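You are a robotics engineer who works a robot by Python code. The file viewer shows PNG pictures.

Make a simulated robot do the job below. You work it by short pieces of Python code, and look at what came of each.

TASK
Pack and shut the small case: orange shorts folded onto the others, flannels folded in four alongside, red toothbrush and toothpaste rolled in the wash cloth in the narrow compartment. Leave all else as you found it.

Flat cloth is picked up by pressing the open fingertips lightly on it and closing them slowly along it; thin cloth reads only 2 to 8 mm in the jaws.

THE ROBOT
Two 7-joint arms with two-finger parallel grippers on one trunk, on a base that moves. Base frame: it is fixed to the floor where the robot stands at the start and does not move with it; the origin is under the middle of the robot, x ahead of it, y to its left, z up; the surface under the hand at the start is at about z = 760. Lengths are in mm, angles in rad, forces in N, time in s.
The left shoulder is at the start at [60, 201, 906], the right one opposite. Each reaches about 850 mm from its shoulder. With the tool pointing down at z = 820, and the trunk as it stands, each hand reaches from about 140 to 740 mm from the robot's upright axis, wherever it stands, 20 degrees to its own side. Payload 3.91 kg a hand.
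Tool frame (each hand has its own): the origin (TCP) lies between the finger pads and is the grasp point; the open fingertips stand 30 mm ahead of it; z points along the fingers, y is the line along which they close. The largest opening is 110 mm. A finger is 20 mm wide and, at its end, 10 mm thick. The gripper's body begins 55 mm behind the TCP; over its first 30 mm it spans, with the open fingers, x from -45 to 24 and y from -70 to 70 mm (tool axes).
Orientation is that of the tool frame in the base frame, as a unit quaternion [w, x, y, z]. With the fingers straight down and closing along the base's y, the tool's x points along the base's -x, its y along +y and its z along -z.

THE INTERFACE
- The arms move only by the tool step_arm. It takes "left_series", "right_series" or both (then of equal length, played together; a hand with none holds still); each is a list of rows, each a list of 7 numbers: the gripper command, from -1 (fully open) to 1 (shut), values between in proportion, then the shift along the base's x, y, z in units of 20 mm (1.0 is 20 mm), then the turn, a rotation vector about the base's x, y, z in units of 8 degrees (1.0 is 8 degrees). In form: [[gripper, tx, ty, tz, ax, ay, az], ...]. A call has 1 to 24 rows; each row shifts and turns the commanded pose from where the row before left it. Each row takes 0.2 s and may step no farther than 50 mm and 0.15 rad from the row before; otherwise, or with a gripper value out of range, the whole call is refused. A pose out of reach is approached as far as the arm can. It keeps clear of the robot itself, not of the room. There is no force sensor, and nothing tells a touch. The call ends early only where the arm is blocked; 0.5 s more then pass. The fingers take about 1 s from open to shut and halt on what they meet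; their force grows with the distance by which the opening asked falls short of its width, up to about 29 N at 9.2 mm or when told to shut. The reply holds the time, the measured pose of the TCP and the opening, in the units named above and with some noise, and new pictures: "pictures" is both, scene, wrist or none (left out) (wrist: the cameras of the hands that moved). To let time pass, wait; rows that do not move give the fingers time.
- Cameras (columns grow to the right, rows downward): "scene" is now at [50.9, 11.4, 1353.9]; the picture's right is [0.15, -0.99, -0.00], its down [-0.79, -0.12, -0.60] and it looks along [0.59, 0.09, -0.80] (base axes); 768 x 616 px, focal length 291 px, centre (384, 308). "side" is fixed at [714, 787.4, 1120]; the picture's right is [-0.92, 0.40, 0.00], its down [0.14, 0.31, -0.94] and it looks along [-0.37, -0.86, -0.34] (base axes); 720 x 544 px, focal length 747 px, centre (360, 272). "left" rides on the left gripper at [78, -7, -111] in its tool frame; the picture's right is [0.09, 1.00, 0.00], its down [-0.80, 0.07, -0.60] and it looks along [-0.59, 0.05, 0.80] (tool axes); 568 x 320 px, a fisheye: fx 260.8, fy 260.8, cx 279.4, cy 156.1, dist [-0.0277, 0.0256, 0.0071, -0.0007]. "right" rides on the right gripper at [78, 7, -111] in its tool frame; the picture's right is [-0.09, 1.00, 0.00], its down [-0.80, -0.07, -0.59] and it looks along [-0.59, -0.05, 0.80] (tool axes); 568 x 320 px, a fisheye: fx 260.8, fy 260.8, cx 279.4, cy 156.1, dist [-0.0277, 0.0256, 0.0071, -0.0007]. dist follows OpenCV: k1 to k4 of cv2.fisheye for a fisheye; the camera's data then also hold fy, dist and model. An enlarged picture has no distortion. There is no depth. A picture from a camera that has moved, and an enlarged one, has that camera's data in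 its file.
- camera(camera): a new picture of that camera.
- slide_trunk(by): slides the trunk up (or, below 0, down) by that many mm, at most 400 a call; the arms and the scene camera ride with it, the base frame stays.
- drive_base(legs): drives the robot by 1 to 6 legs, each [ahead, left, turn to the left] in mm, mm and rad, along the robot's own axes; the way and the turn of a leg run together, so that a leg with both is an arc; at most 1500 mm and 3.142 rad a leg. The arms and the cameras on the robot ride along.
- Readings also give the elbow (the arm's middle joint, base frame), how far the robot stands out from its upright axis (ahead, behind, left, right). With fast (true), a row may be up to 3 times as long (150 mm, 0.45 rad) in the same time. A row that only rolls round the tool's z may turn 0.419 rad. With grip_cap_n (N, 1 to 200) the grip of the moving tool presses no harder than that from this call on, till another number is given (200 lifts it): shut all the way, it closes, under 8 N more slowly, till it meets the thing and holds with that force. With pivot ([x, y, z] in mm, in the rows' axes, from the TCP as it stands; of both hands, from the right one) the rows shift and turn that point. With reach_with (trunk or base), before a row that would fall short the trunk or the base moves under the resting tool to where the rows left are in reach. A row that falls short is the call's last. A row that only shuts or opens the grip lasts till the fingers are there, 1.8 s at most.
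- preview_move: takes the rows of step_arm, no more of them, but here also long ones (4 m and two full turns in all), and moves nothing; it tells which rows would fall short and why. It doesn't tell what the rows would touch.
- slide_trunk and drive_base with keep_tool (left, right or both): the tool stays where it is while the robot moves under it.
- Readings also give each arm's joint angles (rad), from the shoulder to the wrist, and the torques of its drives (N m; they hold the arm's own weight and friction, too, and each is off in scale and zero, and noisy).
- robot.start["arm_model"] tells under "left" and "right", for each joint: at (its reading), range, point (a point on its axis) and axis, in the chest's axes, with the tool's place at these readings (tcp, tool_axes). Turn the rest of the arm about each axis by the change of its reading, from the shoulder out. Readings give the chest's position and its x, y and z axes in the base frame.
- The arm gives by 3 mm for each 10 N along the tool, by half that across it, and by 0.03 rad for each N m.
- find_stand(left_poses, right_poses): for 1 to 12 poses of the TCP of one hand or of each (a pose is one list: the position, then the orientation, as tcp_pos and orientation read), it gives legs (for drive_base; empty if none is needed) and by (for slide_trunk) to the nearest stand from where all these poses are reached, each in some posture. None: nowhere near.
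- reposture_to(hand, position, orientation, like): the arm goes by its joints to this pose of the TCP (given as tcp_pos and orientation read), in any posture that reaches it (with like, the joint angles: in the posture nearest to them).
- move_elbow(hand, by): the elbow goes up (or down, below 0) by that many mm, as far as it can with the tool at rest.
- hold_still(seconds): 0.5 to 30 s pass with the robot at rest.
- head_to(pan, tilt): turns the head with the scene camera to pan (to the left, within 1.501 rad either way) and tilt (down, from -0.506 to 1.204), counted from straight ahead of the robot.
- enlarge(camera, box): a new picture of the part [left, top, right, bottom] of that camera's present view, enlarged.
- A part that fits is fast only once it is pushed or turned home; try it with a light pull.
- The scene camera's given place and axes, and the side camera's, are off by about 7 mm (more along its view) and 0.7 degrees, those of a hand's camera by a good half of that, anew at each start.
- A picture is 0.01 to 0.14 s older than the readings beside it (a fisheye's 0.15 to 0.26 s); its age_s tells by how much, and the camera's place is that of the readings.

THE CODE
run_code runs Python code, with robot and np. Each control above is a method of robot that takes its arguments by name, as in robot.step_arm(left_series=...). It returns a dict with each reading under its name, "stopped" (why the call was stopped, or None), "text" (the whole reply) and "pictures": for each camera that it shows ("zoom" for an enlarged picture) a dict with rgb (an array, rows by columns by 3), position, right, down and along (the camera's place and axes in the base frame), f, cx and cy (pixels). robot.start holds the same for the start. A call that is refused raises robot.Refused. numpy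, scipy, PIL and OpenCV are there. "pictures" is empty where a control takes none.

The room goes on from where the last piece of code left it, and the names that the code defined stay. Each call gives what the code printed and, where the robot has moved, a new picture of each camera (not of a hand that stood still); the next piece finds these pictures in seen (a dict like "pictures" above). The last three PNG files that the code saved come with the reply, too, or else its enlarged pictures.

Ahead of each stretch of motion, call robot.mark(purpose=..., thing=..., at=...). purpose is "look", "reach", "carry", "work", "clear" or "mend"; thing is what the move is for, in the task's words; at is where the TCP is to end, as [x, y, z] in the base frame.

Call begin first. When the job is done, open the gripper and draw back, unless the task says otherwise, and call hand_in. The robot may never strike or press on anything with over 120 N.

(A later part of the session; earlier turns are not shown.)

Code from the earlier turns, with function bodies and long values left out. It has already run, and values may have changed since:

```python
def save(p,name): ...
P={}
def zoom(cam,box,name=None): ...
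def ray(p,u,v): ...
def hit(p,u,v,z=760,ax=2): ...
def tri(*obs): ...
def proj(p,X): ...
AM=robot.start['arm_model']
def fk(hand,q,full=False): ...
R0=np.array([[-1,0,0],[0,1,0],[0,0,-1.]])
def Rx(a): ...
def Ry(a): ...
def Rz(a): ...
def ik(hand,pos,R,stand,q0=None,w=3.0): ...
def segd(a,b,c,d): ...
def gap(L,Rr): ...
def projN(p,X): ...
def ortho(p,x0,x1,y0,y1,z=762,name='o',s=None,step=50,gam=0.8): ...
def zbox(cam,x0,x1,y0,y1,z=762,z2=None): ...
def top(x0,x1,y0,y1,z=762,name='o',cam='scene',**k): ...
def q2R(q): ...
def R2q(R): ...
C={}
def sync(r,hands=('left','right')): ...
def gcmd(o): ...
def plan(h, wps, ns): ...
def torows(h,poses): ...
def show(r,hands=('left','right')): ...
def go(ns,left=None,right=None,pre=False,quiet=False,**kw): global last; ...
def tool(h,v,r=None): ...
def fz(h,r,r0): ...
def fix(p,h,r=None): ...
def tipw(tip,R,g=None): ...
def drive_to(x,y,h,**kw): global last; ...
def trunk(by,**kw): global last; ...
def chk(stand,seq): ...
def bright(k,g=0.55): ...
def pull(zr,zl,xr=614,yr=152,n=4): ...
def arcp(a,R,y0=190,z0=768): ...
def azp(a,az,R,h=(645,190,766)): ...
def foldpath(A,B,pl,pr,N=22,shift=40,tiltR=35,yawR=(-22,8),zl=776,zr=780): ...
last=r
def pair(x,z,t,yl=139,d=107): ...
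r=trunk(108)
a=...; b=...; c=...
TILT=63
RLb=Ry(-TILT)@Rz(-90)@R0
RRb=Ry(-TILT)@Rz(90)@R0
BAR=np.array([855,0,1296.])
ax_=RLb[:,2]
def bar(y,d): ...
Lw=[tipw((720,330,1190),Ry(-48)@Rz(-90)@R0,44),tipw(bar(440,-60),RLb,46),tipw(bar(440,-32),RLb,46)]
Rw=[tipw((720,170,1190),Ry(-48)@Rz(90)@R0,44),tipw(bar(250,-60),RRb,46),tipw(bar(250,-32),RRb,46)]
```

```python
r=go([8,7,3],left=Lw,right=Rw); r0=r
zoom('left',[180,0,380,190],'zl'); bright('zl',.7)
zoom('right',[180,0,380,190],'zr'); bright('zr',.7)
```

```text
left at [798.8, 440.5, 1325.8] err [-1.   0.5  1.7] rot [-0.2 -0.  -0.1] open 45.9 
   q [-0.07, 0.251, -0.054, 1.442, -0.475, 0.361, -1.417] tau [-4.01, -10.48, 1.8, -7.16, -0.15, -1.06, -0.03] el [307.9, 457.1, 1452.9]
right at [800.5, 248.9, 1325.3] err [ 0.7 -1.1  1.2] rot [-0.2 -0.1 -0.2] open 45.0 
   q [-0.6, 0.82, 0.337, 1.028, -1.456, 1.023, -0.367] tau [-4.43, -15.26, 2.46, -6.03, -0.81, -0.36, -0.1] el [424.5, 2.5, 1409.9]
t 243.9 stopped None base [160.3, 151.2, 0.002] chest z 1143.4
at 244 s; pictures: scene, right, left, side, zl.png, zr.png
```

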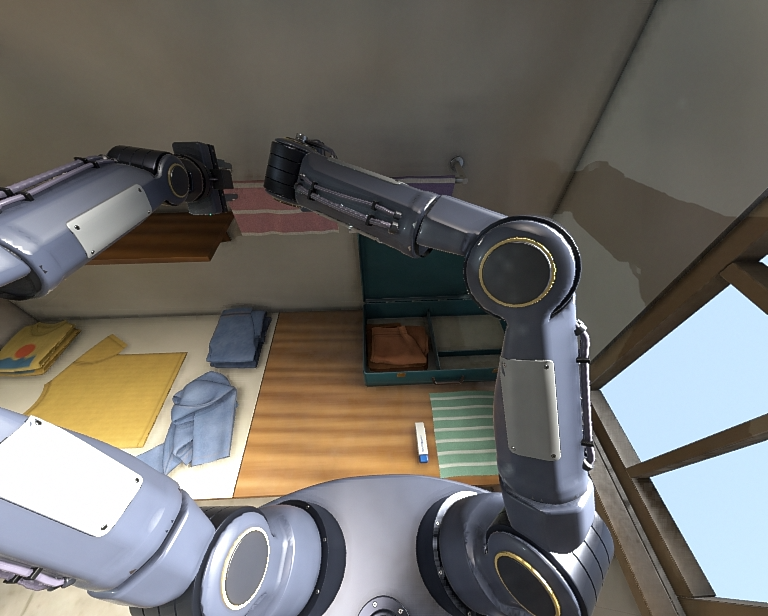

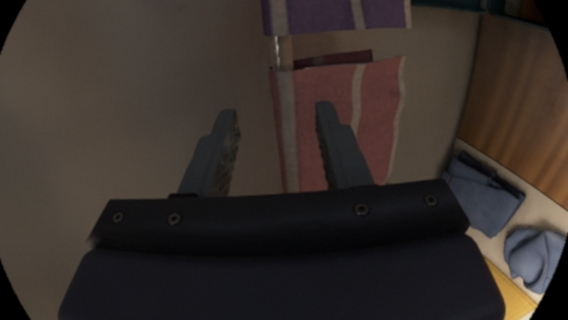

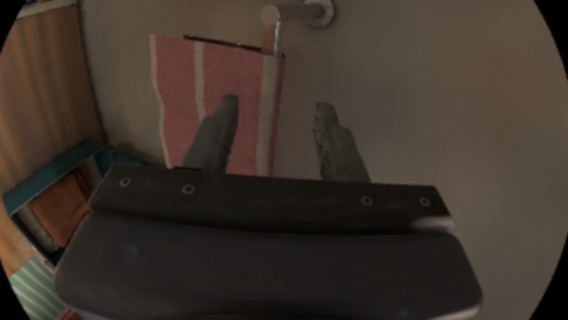

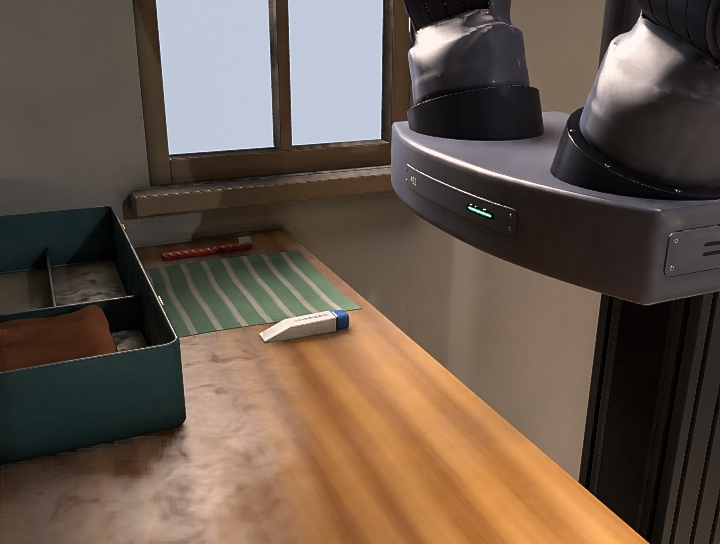

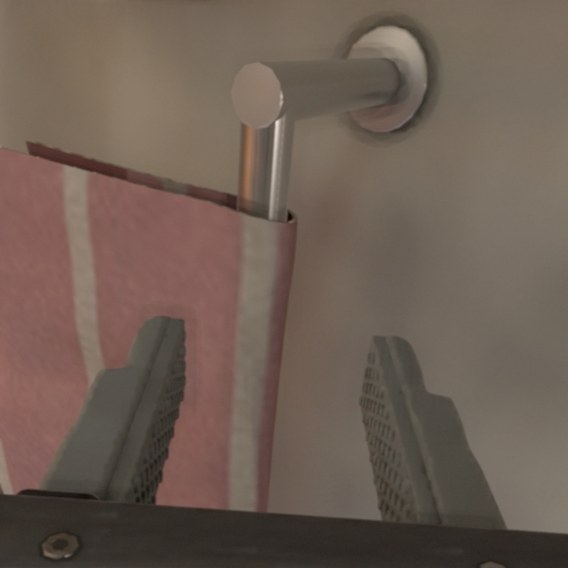

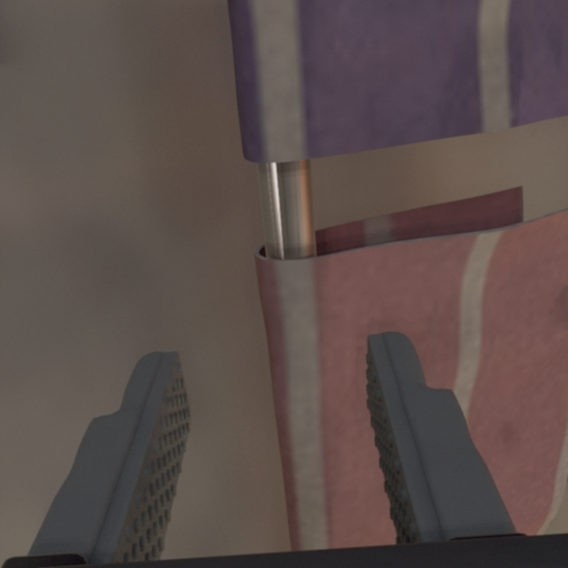

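```python
pl=fix(P['zl'],'left'); pr=fix(P['zr'],'right')
print('post tip',tri((pl,257,94),('z12',125,283),('z1',41,208)), 'rose',hit(pl,388,80,942,0))
print('pink top R',tri((pr,258,258),('z12',381,264),('z1',335,207)),'pur top L',tri((pr,246,160),('z12',404,263),('z1',361,208)))
print('pink top L',tri((pl,295,222),('z12',149,270),('z1',69,198)))
for h,p,uvs in(('left',pl,[(266,150),(263,205)]),('right',pr,[(286,170),(291,250)])):
    R=q2R(last[h+'_orientation']); T=np.array(last[h+'_tcp_pos'])
    for u,v in uvs:
        o,d=ray(p,u,v); ot=R.T@(o-T); dt=R.T@d
        print(h,[(ot+dt*(zz-ot[2])/dt[2]).round(1) for zz in(58,62,66)], 'dia', (52 if h=='left' else 51)/p['f']*np.linalg.norm(dt*(62-ot[2])/dt[2]*[0,0,1]/dt[2]*1)*1)
print(proj(pl,(855,470,1296)),proj(pr,(855,212,1296)))
```

```text
post tip (array([ 850.5,  495.3, 1292. ]), [6.1, 2.2, 4.8]) rose [ 942.   498.7 1289.4]
pink top R (array([ 845.6,  222. , 1307.2]), [2.4, 1.8, 2.1]) pur top L (array([ 847.7,  199.2, 1306.7]), [2.2, 1.7, 0.9])
pink top L (array([ 854.9,  467.3, 1302.6]), [4.7, 2.4, 3.4])
left [array([46. , -8.9, 58. ]), array([45.3, -8.9, 62. ]), array([44.7, -9. , 66. ])] dia 15.277791210935277
left [array([32.7, -8.8, 58. ]), array([31.7, -8.8, 62. ]), array([30.8, -8.8, 66. ])] dia 15.506922964823833
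right [array([44.1,  6.8, 58. ]), array([43.3,  6.8, 62. ]), array([42.6,  6.7, 66. ])] dia 14.988109555965016
right [array([23.6,  6.5, 58. ]), array([22.4,  6.4, 62. ]), array([21.2,  6.4, 66. ])] dia 15.412761003024917
[290.5 213.9] [268.9 198.9]
at 244 s; pictures: none, as the robot has not moved
```

```python
for h,p,obs in(('left',pl,[(184,319),(374,337)]),('right',pr,[(178,351),(369,336)])):
    R=q2R(last[h+'_orientation']); T=np.array(last[h+'_tcp_pos']); out=[]
    for u,v in obs:
        o,d=ray(p,u,v); ot=R.T@(o-T); dt=R.T@d; out.append(ot+dt*(30-ot[2])/dt[2])
    print(h,last[h+'_opening'],np.array(out).round(1).tolist(),np.mean(out,0), 'tool y in base',R[:,1])
```

```text
left 45.9 [[10.7, -26.5, 30.0], [10.0, 21.9, 30.0]] [10.4 -2.3 30. ] tool y in base [0.5 0.  0.9]
right 45.0 [[9.2, -24.3, 30.0], [9.0, 24.9, 30.0]] [ 9.1  0.3 30. ] tool y in base [-0.5 -0.  -0.9]
at 244 s; pictures: none, as the robot has not moved
```

```python
print(C)
for c in ['scene','side','left','right']:
    r=robot.camera(camera=c); P[c]=r['pictures'][c]
from PIL import Image
Image.fromarray(P['scene']['rgb']).save('s.png')
Image.fromarray(P['side']['rgb']).save('sd.png')
Image.fromarray(np.vstack([P['left']['rgb'],P['right']['rgb']])).save('h.png')
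```

```text
{'left': [array([ 799.8,  440. , 1324.1]), array([[-0. ,  0.5,  0.9],
       [ 1. ,  0. ,  0. ],
       [-0. ,  0.9, -0.5]]), 46.0], 'right': [array([ 799.8,  250. , 1324.1]), array([[-0. , -0.5,  0.9],
       [-1. ,  0. ,  0. ],
       [-0. , -0.9, -0.5]]), 46.0]}
at 244 s; pictures: s.png, sd.png, h.png
```

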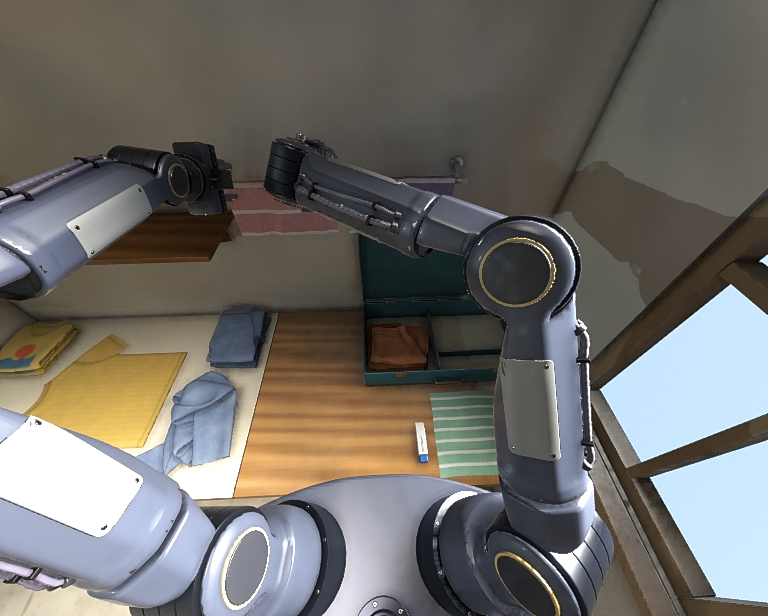

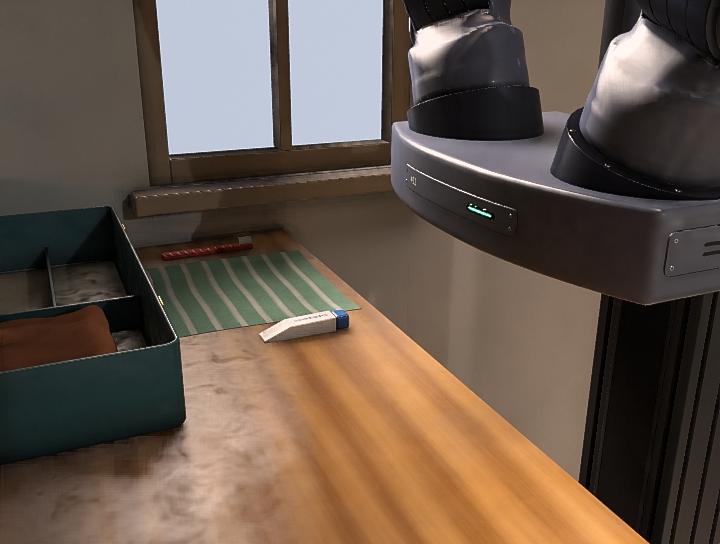

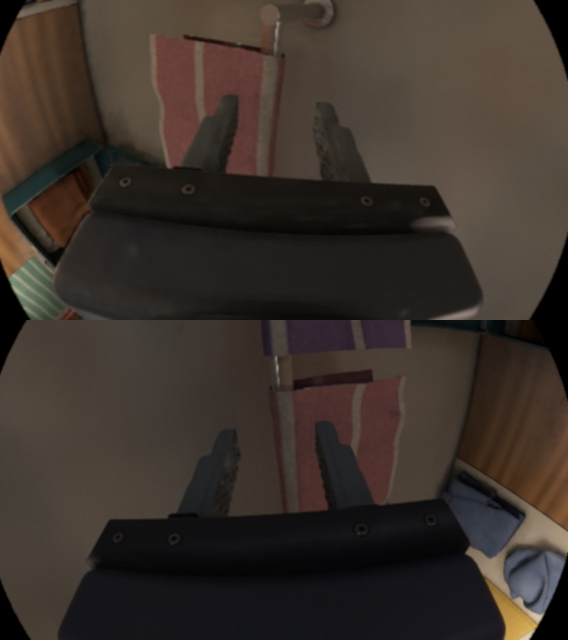

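```python
BAR=np.array([852.,0,1290.])
robot.mark(purpose='reach',thing='pink flannel',at=[float(v) for v in tipw(bar(250,8),RRb)[0]])
r=go([2,3],left=[tipw(bar(441,-15),RLb),tipw(bar(441,8),RLb)],right=[tipw(bar(249,-15),RRb),tipw(bar(249,8),RRb)])
print(fz('left',r,r0),fz('right',r,r0))
r1=r
r=go([2],left=[(None,None,0)],right=[(None,None,0)],grip_cap_n=8)
print(fz('left',r,r1),fz('right',r,r1))
```

```text
left at [832.9, 441.6, 1300.9] err [0.5 0.6 0.9] rot [-0.2 -0.  -0.1] open 45.9 
   q [-0.04, 0.358, -0.047, 1.37, -0.464, 0.319, -1.428] tau [-4.47, -12.11, 1.67, -6.95, -0.12, -1.21, -0.05] el [339.1, 455.4, 1440.2]
right at [832.2, 247.0, 1300.5] err [-0.2 -2.   0.5] rot [-0.2 -0.1 -0.2] open 45.0 
   q [-0.569, 0.901, 0.318, 0.951, -1.463, 0.963, -0.384] tau [-5.11, -15.96, 2.15, -6.31, -0.86, -0.43, -0.08] el [444.7, 8.2, 1389.6]
t 245.4 stopped None base [160.3, 151.2, 0.002] chest z 1143.4
[-4.8 -0.2  1.4] [-0.7 -0.1  1. ]
left at [832.5, 441.9, 1300.3] err [0.1 0.9 0.3] rot [-0.5 -0.3 -0.1] open 16.7 
   q [-0.037, 0.356, -0.044, 1.377, -0.463, 0.314, -1.428] tau [-4.65, -12.76, 2.07, -8.28, -0.12, -1.7, -0.06] el [337.7, 457.2, 1444.7]
right at [833.3, 247.4, 1300.3] err [ 0.9 -1.6  0.3] rot [-0.5  0.1 -0.1] open 17.4 
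   q [-0.571, 0.902, 0.318, 0.946, -1.457, 0.967, -0.393] tau [-5.3, -16.36, 2.31, -6.0, -0.8, -0.41, -0.01] el [443.4, 9.8, 1389.6]
t 248.1 stopped None base [160.3, 151.2, 0.002] chest z 1143.4
[2.7 0.3 1.9] [-1.9 -0.7  0.1]
at 248 s; pictures: scene, right, left, side
```

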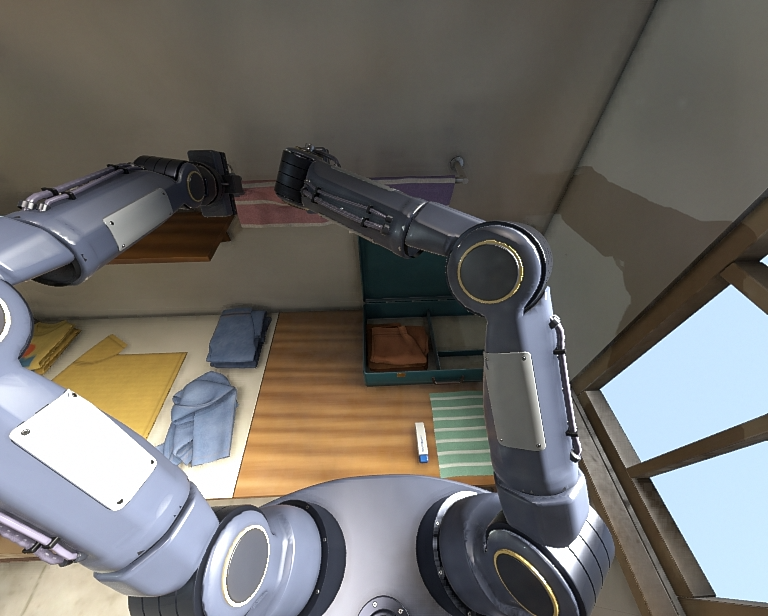

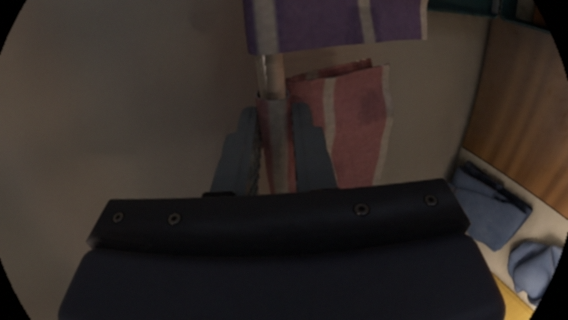

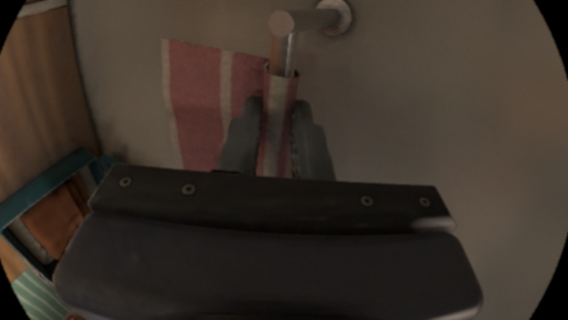

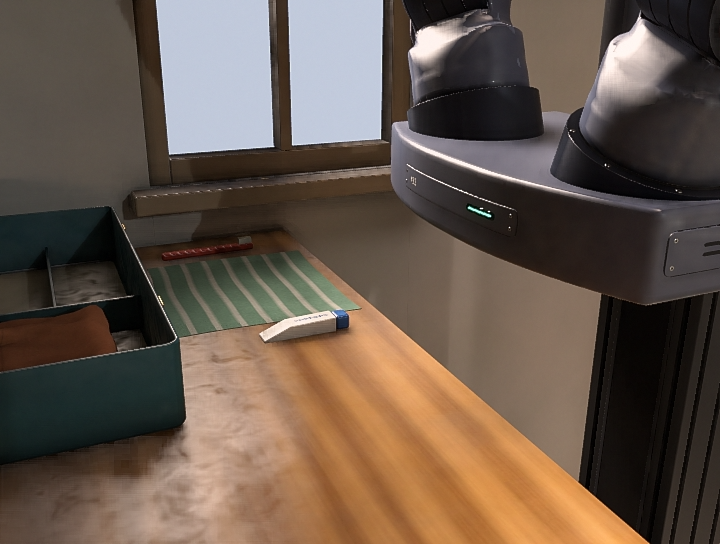

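```python
robot.mark(purpose='carry',thing='pink flannel',at=[float(v) for v in tipw(bar(249,-20),RRb)[0]])
r2=r
r=go([10],left=[tipw(bar(441,-18),RLb)],right=[tipw(bar(249,-18),RRb)])
print(fz('left',r,r2),fz('right',r,r2))
```

```text
left at [808.5, 442.1, 1313.1] err [-0.7  1.1  1.3] rot [-0.3  0.  -0.2] open 10.8 
   q [-0.047, 0.281, -0.045, 1.436, -0.469, 0.335, -1.421] tau [-3.95, -10.77, 1.82, -7.18, -0.14, -1.25, -0.05] el [315.4, 459.2, 1447.8]
right at [809.1, 248.9, 1312.8] err [-0.1 -0.1  1. ] rot [ 0.1 -0.  -0.2] open 11.0 
   q [-0.593, 0.84, 0.316, 1.026, -1.456, 0.99, -0.353] tau [-4.66, -14.85, 2.25, -6.52, -0.76, -0.28, -0.13] el [429.5, 3.0, 1402.9]
t 250.5 stopped None base [160.3, 151.2, 0.002] chest z 1143.4
[ 1.9  0.  -3. ] [ 4.2  1.8 -1. ]
at 251 s; pictures: scene, right, left, side
```

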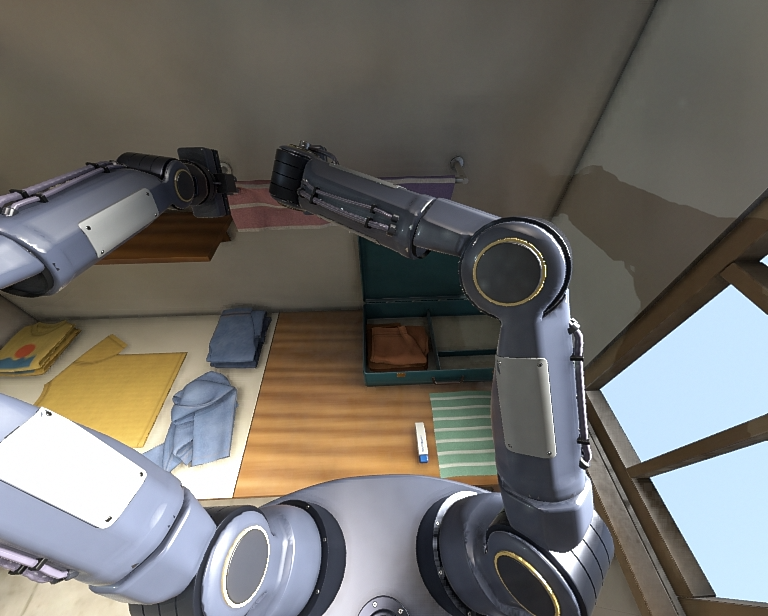

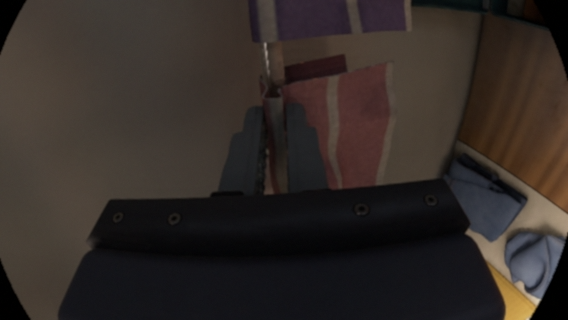

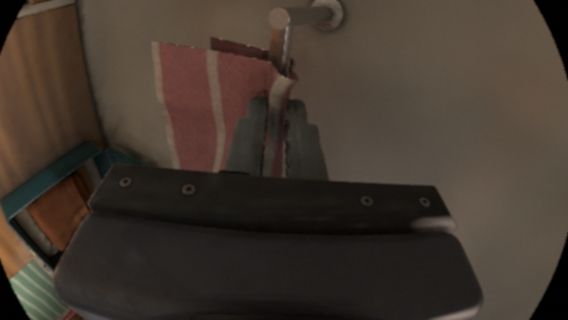

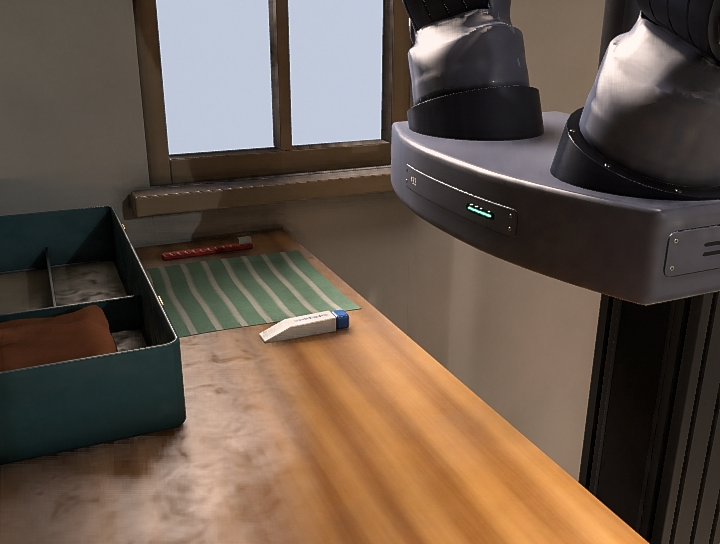

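```python
r=go([1],left=[(None,None,0)],right=[(None,None,0)],grip_cap_n=200)
r3=r
ps=P['scene']
print('shelf',hit(ps,211,261,1130),hit(ps,228,240,1130),hit(ps,90,264,1130))
print('mat edge',hit(ps,279,312,760),hit(ps,233,497,760))
print('case',hit(ps,365,385,760))
RL_=Rz(-90)@R0; RR_=Rz(90)@R0
for dz in (237,130):
  print(dz)
  for x0 in (600,640):
    chk((160,151,0,dz),[('bar',bar(441,-18),RLb,bar(249,-18),RRb),
     ('off',(720,441,1300),Ry(-50)@RL_,(720,249,1300),Ry(-50)@RR_),
     ('mid',(720,435,1050),Ry(-35)@RL_,(720,243,1050),Ry(-35)@RR_),
     ('touch',(x0+120,435,880),Ry(-30)@RL_,(x0+120,243,880),Ry(-30)@RR_),
     ('end',(x0,435,768),Ry(-45)@RL_,(x0,243,768),Ry(-45)@RR_)])
```

```text
left at [809.3, 441.6, 1314.0] err [0.1 0.6 2.2] rot [-0.3  0.   0. ] open 8.9 
   q [-0.049, 0.284, -0.045, 1.429, -0.471, 0.34, -1.421] tau [-3.13, -10.16, 2.27, -7.59, 0.0, -1.06, -0.12] el [315.5, 455.7, 1450.0]
right at [809.6, 248.9, 1312.5] err [ 0.4 -0.1  0.7] rot [-0.   0.2 -0.1] open 8.5 
   q [-0.592, 0.841, 0.316, 1.021, -1.452, 0.993, -0.36] tau [-5.17, -15.29, 2.47, -6.43, -0.8, -0.24, -0.01] el [428.7, 4.4, 1402.8]
t 252.3 stopped None base [160.3, 151.2, 0.002] chest z 1143.4
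shelf [ 802.9  547.8 1130. ] [ 889.5  532.  1130. ] [ 805.8  840.8 1130. ]
mat edge [949.8 506.8 760. ] [356.7 507.7 760. ]
case [635.8 184.3 760. ]
237
   bar 0 0 gap 62 [-0.1  0.3 -0.1  1.4 -0.5  0.3 -1.4] [-0.8  0.8 -0.   1.  -1.2  0.8 -0.4]
   off 0 0 gap 62 [-0.1  0.  -0.   1.6 -0.5  0.7 -1.4] [-0.9  0.6 -0.   1.2 -1.   1.1 -0.5]
   mid 0 0 gap 62 [ 0.   0.4 -0.1  1.9 -0.6  0.3 -1.2] [-0.7  0.9 -0.   1.5 -1.   0.7 -0.2]
   touch 0 0 gap 62 [-0.   0.8 -0.3  1.8 -0.4 -0.1 -1.5] [-0.6  1.2 -0.1  1.5 -1.2  0.5  0. ]
   end 0 0 gap 62 [ 0.3  1.2 -0.4  2.2 -0.3 -1.1 -1.7] [-0.8  1.5 -0.   1.7 -2.1  0.9  1.3]
   bar 0 0 gap 62 [-0.1  0.3 -0.1  1.4 -0.5  0.3 -1.4] [-0.8  0.8 -0.   1.  -1.2  0.8 -0.4]
   off 0 0 gap 62 [-0.1  0.  -0.   1.6 -0.5  0.7 -1.4] [-0.9  0.6 -0.   1.2 -1.   1.1 -0.5]
   mid 0 0 gap 62 [ 0.   0.4 -0.1  1.9 -0.6  0.3 -1.2] [-0.7  0.9 -0.   1.5 -1.   0.7 -0.2]
   touch 0 0 gap 62 [ 0.1  0.9 -0.2  1.7 -0.8  0.  -1.1] [-0.6  1.3 -0.1  1.3 -1.1  0.6 -0.1]
   end 0 0 gap 62 [ 0.3  1.2 -0.3  2.1 -0.3 -0.9 -1.7] [-0.7  1.5 -0.1  1.7 -2.1  0.8  1.2]
130
   bar 0 0 gap 62 [-0.1  0.3 -0.   1.1 -0.4  0.7 -1.5] [-0.8  0.9 -0.1  0.6 -0.9  1.1 -0.8]
   off 0 0 gap 62 [-0.2  0.1 -0.   1.2 -0.4  1.  -1.5] [-0.9  0.7 -0.1  0.8 -0.8  1.3 -0.8]
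   mid 0 0 gap 62 [-0.   0.2 -0.1  1.7 -0.5  0.6 -1.4] [-0.8  0.8 -0.1  1.3 -0.8  0.9 -0.5]
   touch 0 0 gap 62 [ 0.1  0.5 -0.1  1.8 -0.7  0.3 -1.2] [-0.7  1.  -0.1  1.5 -0.9  0.6 -0.3]
   end 0 0 gap 62 [ 0.3  0.8 -0.2  2.4 -0.2 -0.9 -1.8] [-0.9  1.2 -0.1  1.9 -1.9  0.8  1.1]
   bar 0 0 gap 62 [-0.1  0.3 -0.   1.1 -0.4  0.7 -1.5] [-0.8  0.9 -0.1  0.6 -0.9  1.1 -0.8]
   off 0 0 gap 62 [-0.2  0.1 -0.   1.2 -0.4  1.  -1.5] [-0.9  0.7 -0.1  0.8 -0.8  1.3 -0.8]
   mid 0 0 gap 62 [-0.   0.2 -0.1  1.7 -0.5  0.6 -1.4] [-0.8  0.8 -0.1  1.3 -0.8  0.9 -0.5]
   touch 0 0 gap 62 [ 0.1  0.6 -0.1  1.7 -0.6  0.3 -1.3] [-0.7  1.1 -0.1  1.3 -0.8  0.7 -0.4]
   end 0 0 gap 62 [ 0.3  0.8 -0.2  2.2 -0.2 -0.7 -1.8] [-0.8  1.2 -0.1  1.8 -1.9  0.7  1. ]
at 252 s; pictures: scene, side
```

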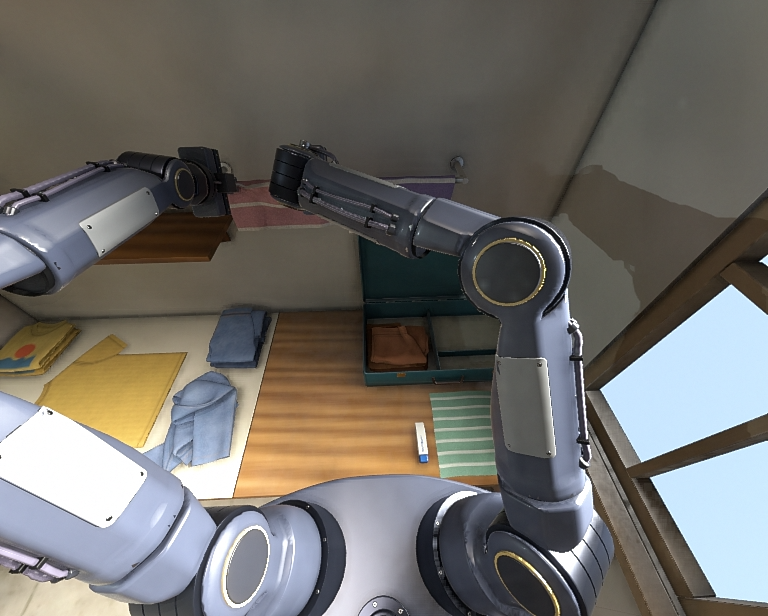

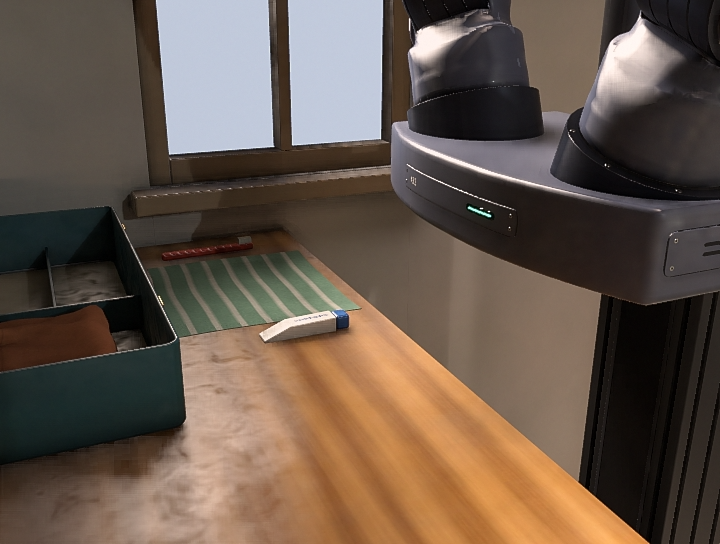

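```python
def two(x,z,t,yl,d=192,g=None): return tipw((x,yl,z),Ry(-t)@RL_,g),tipw((x,yl-d,z),Ry(-t)@RR_,g)
def go2(ns,wps,**k): return go(ns,left=[w[0] for w in wps],right=[w[1] for w in wps],**k)
robot.mark(purpose='carry',thing='pink flannel',at=[745,245,925])
W=[two(800,1318,62,441),two(735,1325,56,441),two(705,1290,48,440),two(705,1200,38,439),two(735,1000,25,437),two(762,905,20,437)]
ns=[3,4,3,4,7,5]
go2(ns,W,pre=True)
r=go2(ns[:2],W[:2])
print(fz('left',r,r3),fz('right',r,r3))
```

```text
left max step 31.0 mm 0.047 rad
right max step 31.0 mm 0.047 rad
every row is in reach
left at [711.9, 440.9, 1343.9] err [ 1.8 -0.1  2.1] rot [-0.3  0.1  0.1] open 8.2 
   q [-0.094, 0.023, -0.017, 1.583, -0.469, 0.59, -1.421] tau [-1.87, -6.79, 1.85, -7.05, -0.04, -1.2, -0.12] el [225.3, 465.4, 1459.9]
right at [709.9, 247.2, 1341.7] err [-0.2 -1.8 -0.1] rot [-0.1  0.4 -0.5] open 8.5 
   q [-0.66, 0.663, 0.401, 1.192, -1.312, 1.199, -0.358] tau [-4.15, -13.32, 2.18, -6.24, -0.91, -0.3, -0.04] el [383.5, -21.8, 1436.9]
t 254.7 stopped None base [160.3, 151.2, 0.002] chest z 1143.6
[ 8.2  0.7 -3.7] [ 3.7  1.7 -2.2]
at 255 s; pictures: scene, right, left, side
```

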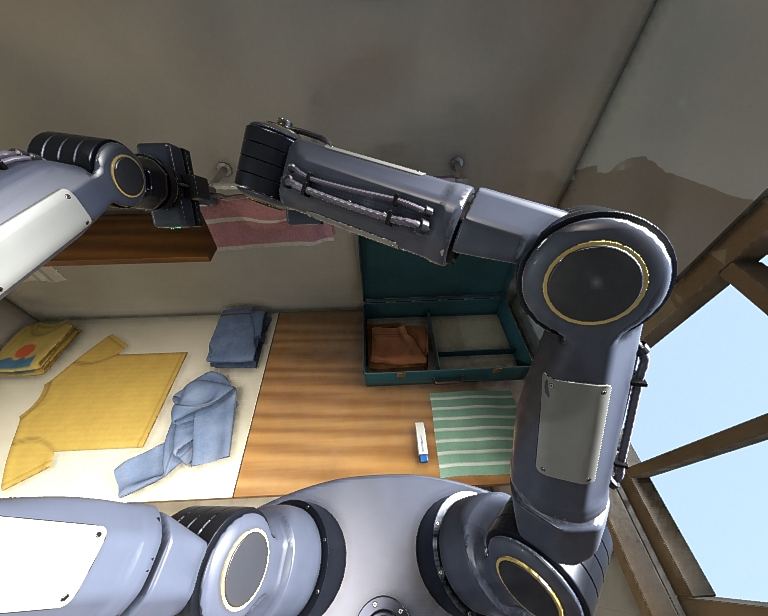

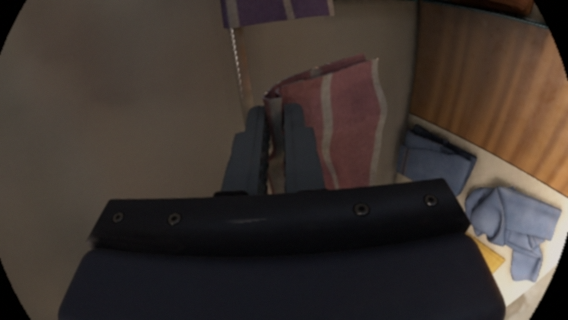

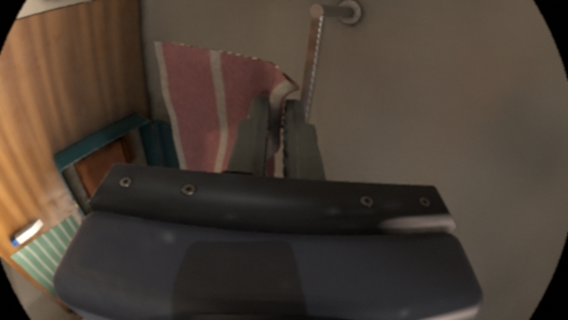

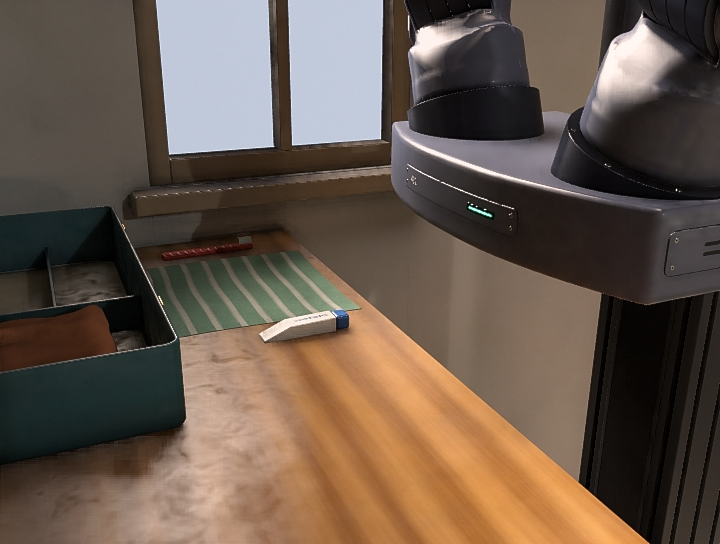

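```python
r=go2(ns[2:],W[2:])
r4=r
```

```text
left at [751.3, 436.8, 935.6] err [-0.4 -0.2  2.4] rot [-0.5 -0.2 -0. ] open 2.6 
   q [0.101, 0.803, -0.124, 1.548, -0.426, 0.407, -1.443] tau [-4.72, -15.26, 0.63, -5.05, -0.16, -0.57, -0.05] el [462.2, 454.7, 1356.7]
right at [752.8, 243.3, 932.9] err [ 1.1 -1.7 -0.3] rot [-0.2  0.  -0.1] open 8.3 
   q [-0.347, 1.267, 0.354, 1.155, -1.127, 0.906, -0.391] tau [-6.01, -18.51, 2.9, -4.27, -0.42, -0.08, 0.03] el [525.3, 16.7, 1276.7]
t 261.0 stopped None base [160.3, 151.2, 0.002] chest z 1144.1
at 261 s; pictures: scene, right, left, side
```

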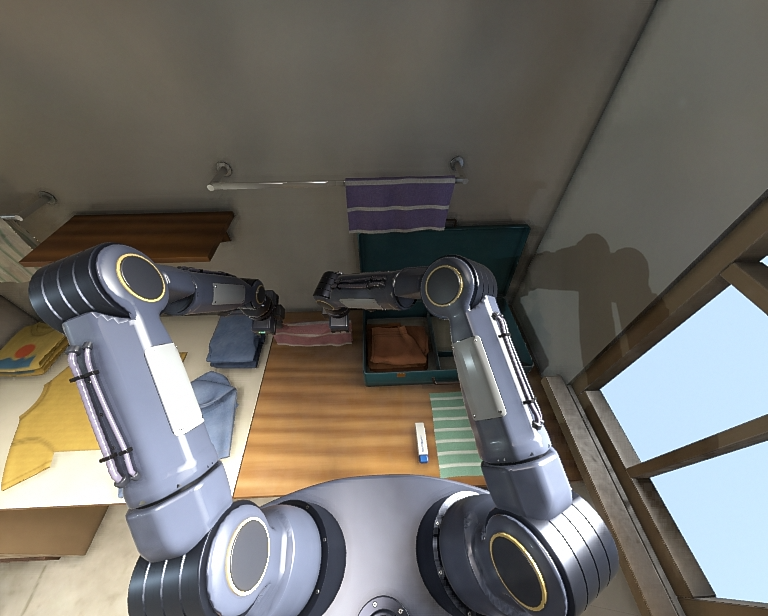

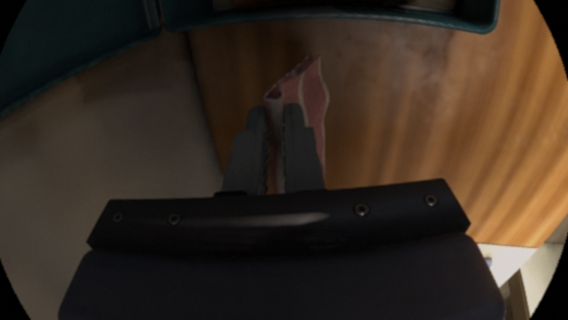

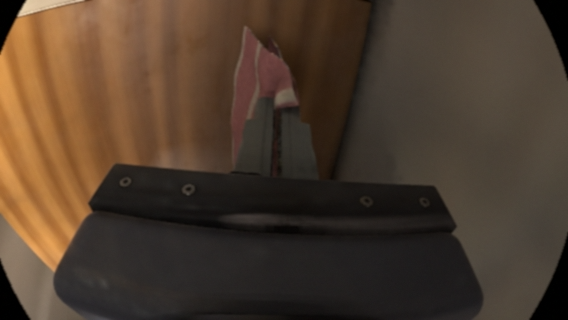

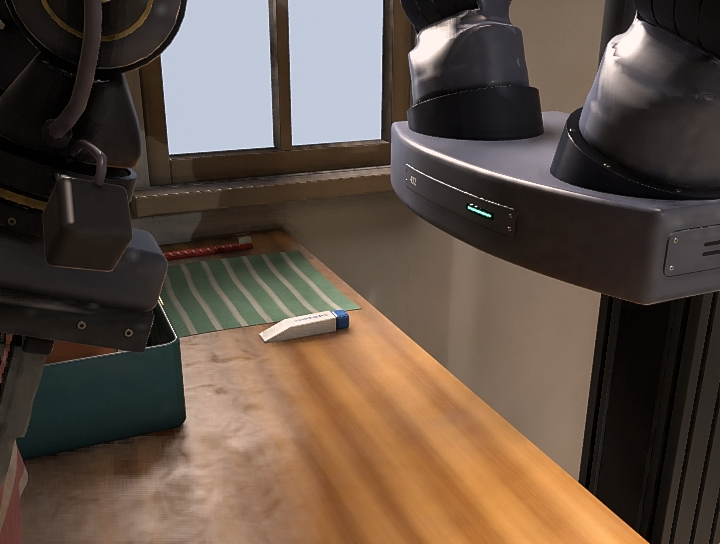

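```python
zoom('scene',[255,290,375,386],'z1')
zoom('left',[200,0,340,140],'z2')
zoom('right',[230,30,370,170],'z3')
for n in ['z1','z2','z3']: print(P[n]['rgb'].shape)
```

```text
(616, 768, 3)
(568, 568, 3)
(568, 568, 3)
at 262 s; pictures: z1.png, z2.png, z3.png
```

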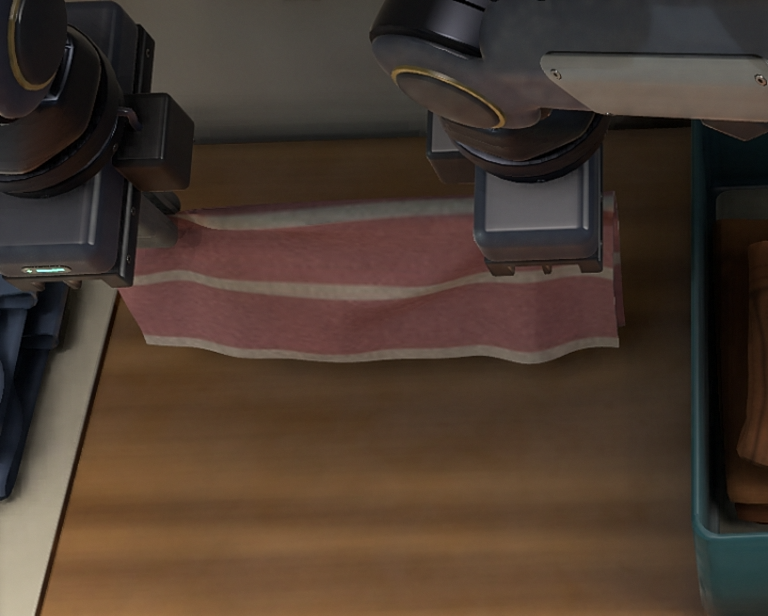

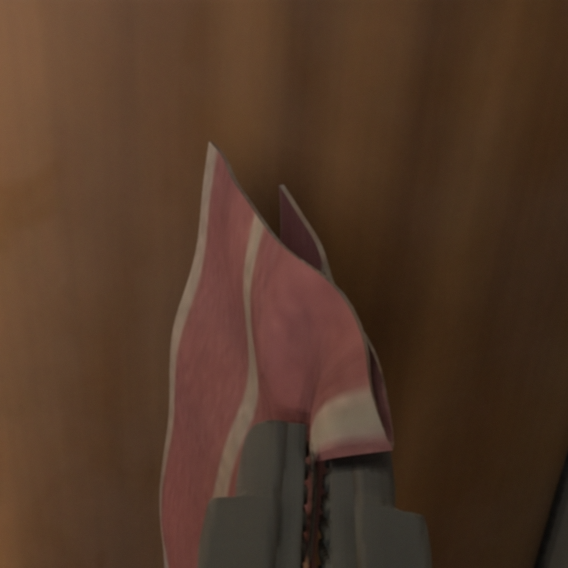

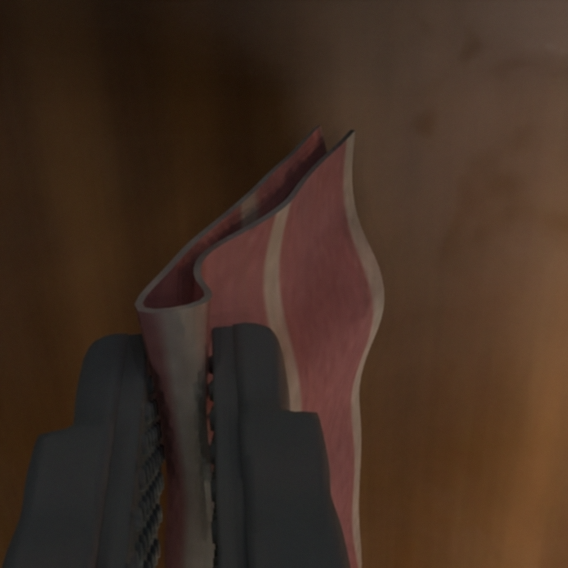

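```python
print(tri((P['z1'],146,344),(fix(P['z2'],'left'),211,143)))
print(tri((P['z1'],619,346),(fix(P['z3'],'right'),353,131)))
print(tri((P['z1'],624,325),(fix(P['z3'],'right'),319,128)))
```

```text
(array([771.3, 470.3, 801.1]), [5.7, 5.7])
(array([753.6, 224.2, 816.2]), [0.6, 0.6])
(array([758.9, 220.9, 826.7]), [0.5, 0.5])
at 262 s; pictures: none, as the robot has not moved
```

```python
st=(160,151,0,237)
Lp=((600,520,1010),Ry(-40)@RL_)
chk(st,[('end',(645,437,772),Ry(-42)@RL_,(645,245,772),Ry(-42)@RR_),
 ('up',(620,460,850),Ry(-42)@RL_,(640,270,830),Ry(-25)@Rz(60)@R0),
 ('over',*Lp,(695,345,840),Rz(0)@R0),
 ('pinch',*Lp,(695,345,761),R0),
 ('lift',*Lp,(695,300,990),R0),
 ('bay',*Lp,(805,-75,900),R0),
 ('lay',*Lp,(805,-180,778),Rx(25)@R0)])
robot.mark(purpose='work',thing='pink flannel',at=[625,245,795])
W=[two(748,862,24,437),two(700,812,33,437),two(658,779,41,437),two(646,773,42,437)]
r=go2([3,4,4,2],W)
```

```text
end 0 0 gap 62 [ 0.3  1.1 -0.2  2.  -0.2 -0.8 -1.8] [-0.6  1.5  0.   1.6 -2.1  0.8  1. ]
   up 0 0 gap 64 [ 0.3  0.8 -0.2  2.2 -0.3 -0.7 -1.8] [-0.6  1.3  0.1  1.6 -1.4  0.6  0.8]
   over 0 0 gap 107 [ 0.3  0.2 -0.2  2.2 -1.4 -0.2 -0.8] [-0.6  1.6  0.2  0.6 -0.5  1.2  0.9]
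   pinch 0 0 gap 123 [ 0.3  0.2 -0.2  2.2 -1.4 -0.2 -0.8] [-0.6  1.8  0.2  0.4 -0.5  1.1  0.8]
   lift 0 0 gap 142 [ 0.3  0.2 -0.2  2.2 -1.4 -0.2 -0.8] [-0.6  1.3  0.2  0.8 -0.5  1.3  0.8]
   bay 0 0 gap 283 [ 0.3  0.2 -0.2  2.2 -1.4 -0.2 -0.8] [ 0.1  1.1  0.1  0.9 -0.5  1.1  0.2]
   lay 0 0 gap 283 [ 0.3  0.2 -0.2  2.2 -1.4 -0.2 -0.8] [ 0.4  1.6  0.1  0.2 -0.1  1.4 -0.4]
left at [625.8, 437.6, 797.4] err [-0.1  0.6  2.1] rot [-0.4 -0.  -0.1] open 2.6 
   q [0.075, 1.173, -0.476, 2.044, -0.319, -0.881, -1.482] tau [-4.55, -14.11, -1.19, -0.28, 0.07, -0.79, -0.05] el [531.7, 417.2, 1259.9]
right at [625.3, 243.0, 795.9] err [-0.6 -2.   0.6] rot [-0.4  0.3  0. ] open 8.8 
   q [-0.667, 1.489, 0.003, 1.644, -2.094, 0.796, 1.049] tau [-4.31, -16.76, 1.3, -1.6, -0.21, 0.7, -0.09] el [486.0, 131.4, 1243.3]
t 264.9 stopped None base [160.3, 151.2, 0.002] chest z 1144.5
at 265 s; pictures: scene, right, left, side
```

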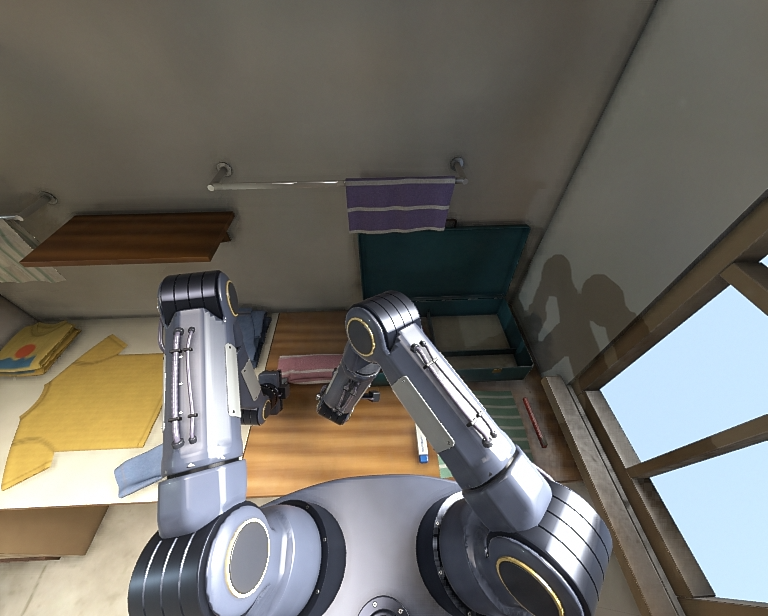

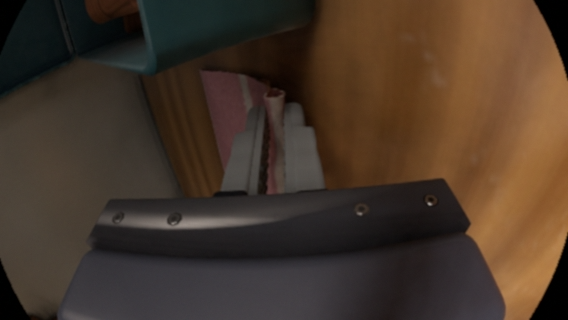

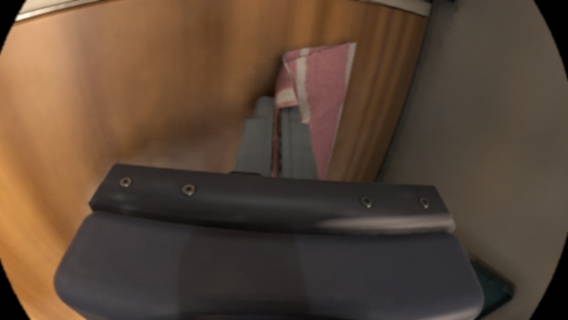

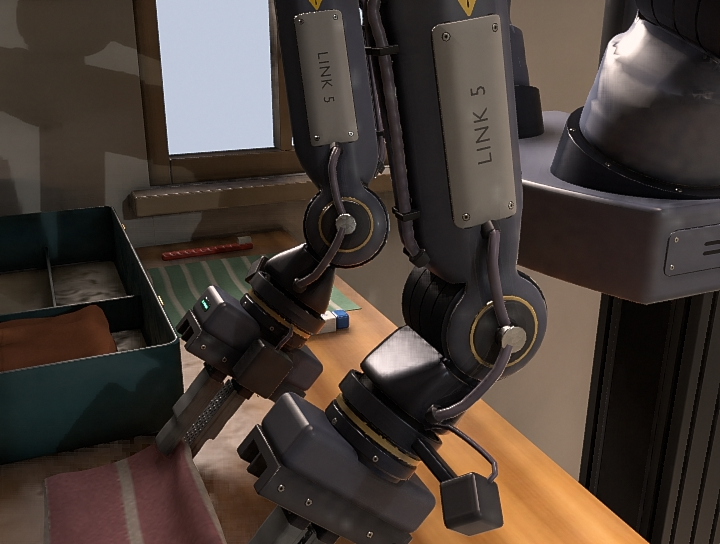

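```python
robot.mark(purpose='clear',thing='pink flannel',at=[600,245,825])
r=go2([4,3],[two(642,778,42,437,g=30),two(618,800,42,437,g=34)],quiet=True)
robot.mark(purpose='reach',thing='pink flannel',at=[690,345,890])
Lw=[tipw((605,470,880),Ry(-42)@RL_,46),tipw((620,520,1010),Ry(-45)@RL_,46)]
Rw=[tipw((635,275,850),Ry(-25)@Rz(55)@R0,45),tipw((690,345,860),R0,60)]
go([6,8],left=Lw,right=Rw,pre=True)
r=go([6,8],left=Lw,right=Rw)
r=trunk(-100,keep_tool='both'); show(r)
```

```text
left max step 19.1 mm 0.007 rad
right max step 15.1 mm 0.131 rad
every row is in reach
left at [596.8, 520.9, 1033.6] err [-2.   0.9  2.4] rot [-0.1 -0.1 -0.2] open 45.7 
   q [0.129, 0.237, -0.487, 2.231, -1.105, -0.316, -1.065] tau [-2.27, -7.26, 0.59, -3.84, 0.14, -0.85, -0.1] el [300.3, 474.1, 1447.9]
right at [689.8, 342.4, 890.0] err [-0.2 -2.6  0. ] rot [-0.1  0.3  0.2] open 59.8 
   q [-0.496, 1.578, 0.468, 0.677, -0.819, 1.25, 0.953] tau [-6.05, -19.55, 2.58, -4.28, 0.07, 0.07, -0.08] el [517.5, 101.0, 1199.1]
t 271.7 stopped None base [160.3, 151.2, 0.002] chest z 1142.7
left at [597.0, 520.8, 1034.0] err [0. 0. 0.] rot [0. 0. 0.] open 45.7 
   q [0.002, -0.049, -0.44, 2.133, -2.812, -0.223, 0.681] tau [-1.23, -4.2, 1.24, -5.43, 0.18, 0.52, -0.09] el [203.6, 467.7, 1362.7]
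right at [690.2, 342.4, 891.7] err [0. 0. 0.] rot [0. 0. 0.] open 59.8 
   q [-0.527, 1.435, 0.536, 0.672, -0.812, 1.414, 0.949] tau [-5.65, -19.0, 2.51, -4.22, 0.05, -0.07, -0.04] el [508.5, 90.9, 1148.3]
t 274.8 stopped None base [160.3, 151.2, 0.002] chest z 1045.6
at 275 s; pictures: scene, right, left, side
```

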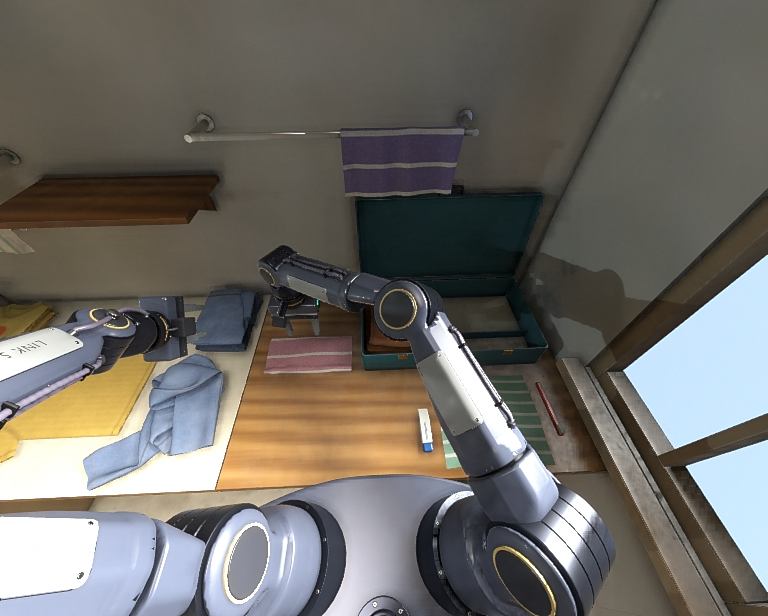

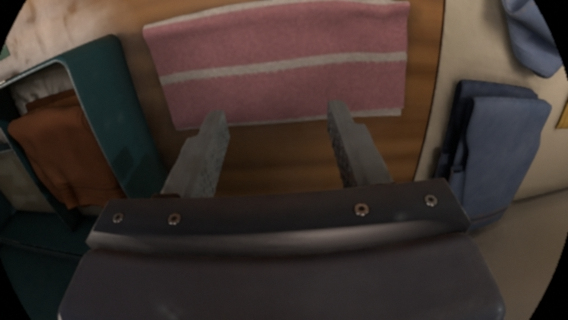

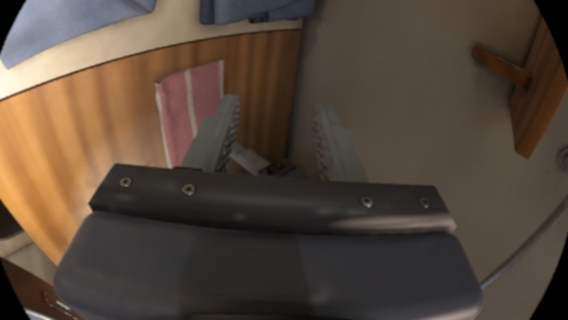

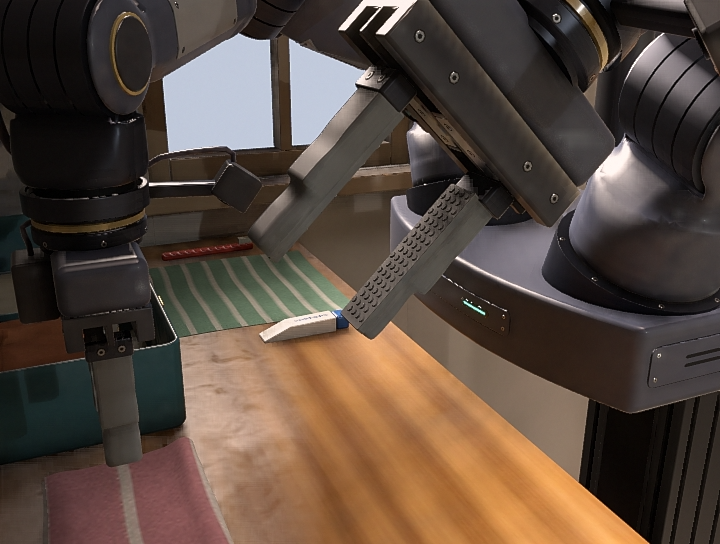

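```python
print(AM['left']['range'])
top(590,800,180,510,763,'o1',step=25)
pr=fix(seen['right'],'right'); ortho(pr,590,800,180,510,763,'o2',step=25)
```

```text
[[-2.25147, 2.25147], [-1.46608, 2.05949], [-2.56563, 2.56563], [0.03491, 2.6529], [-2.86234, 2.86234], [-2.00713, 2.00713], [-3.00197, 3.00197]]
o1 px->mm: x=800-row/3.030, y=510-col/3.030
o2 px->mm: x=800-row/3.030, y=510-col/3.030
at 275 s; pictures: o1.png, o2.png
```

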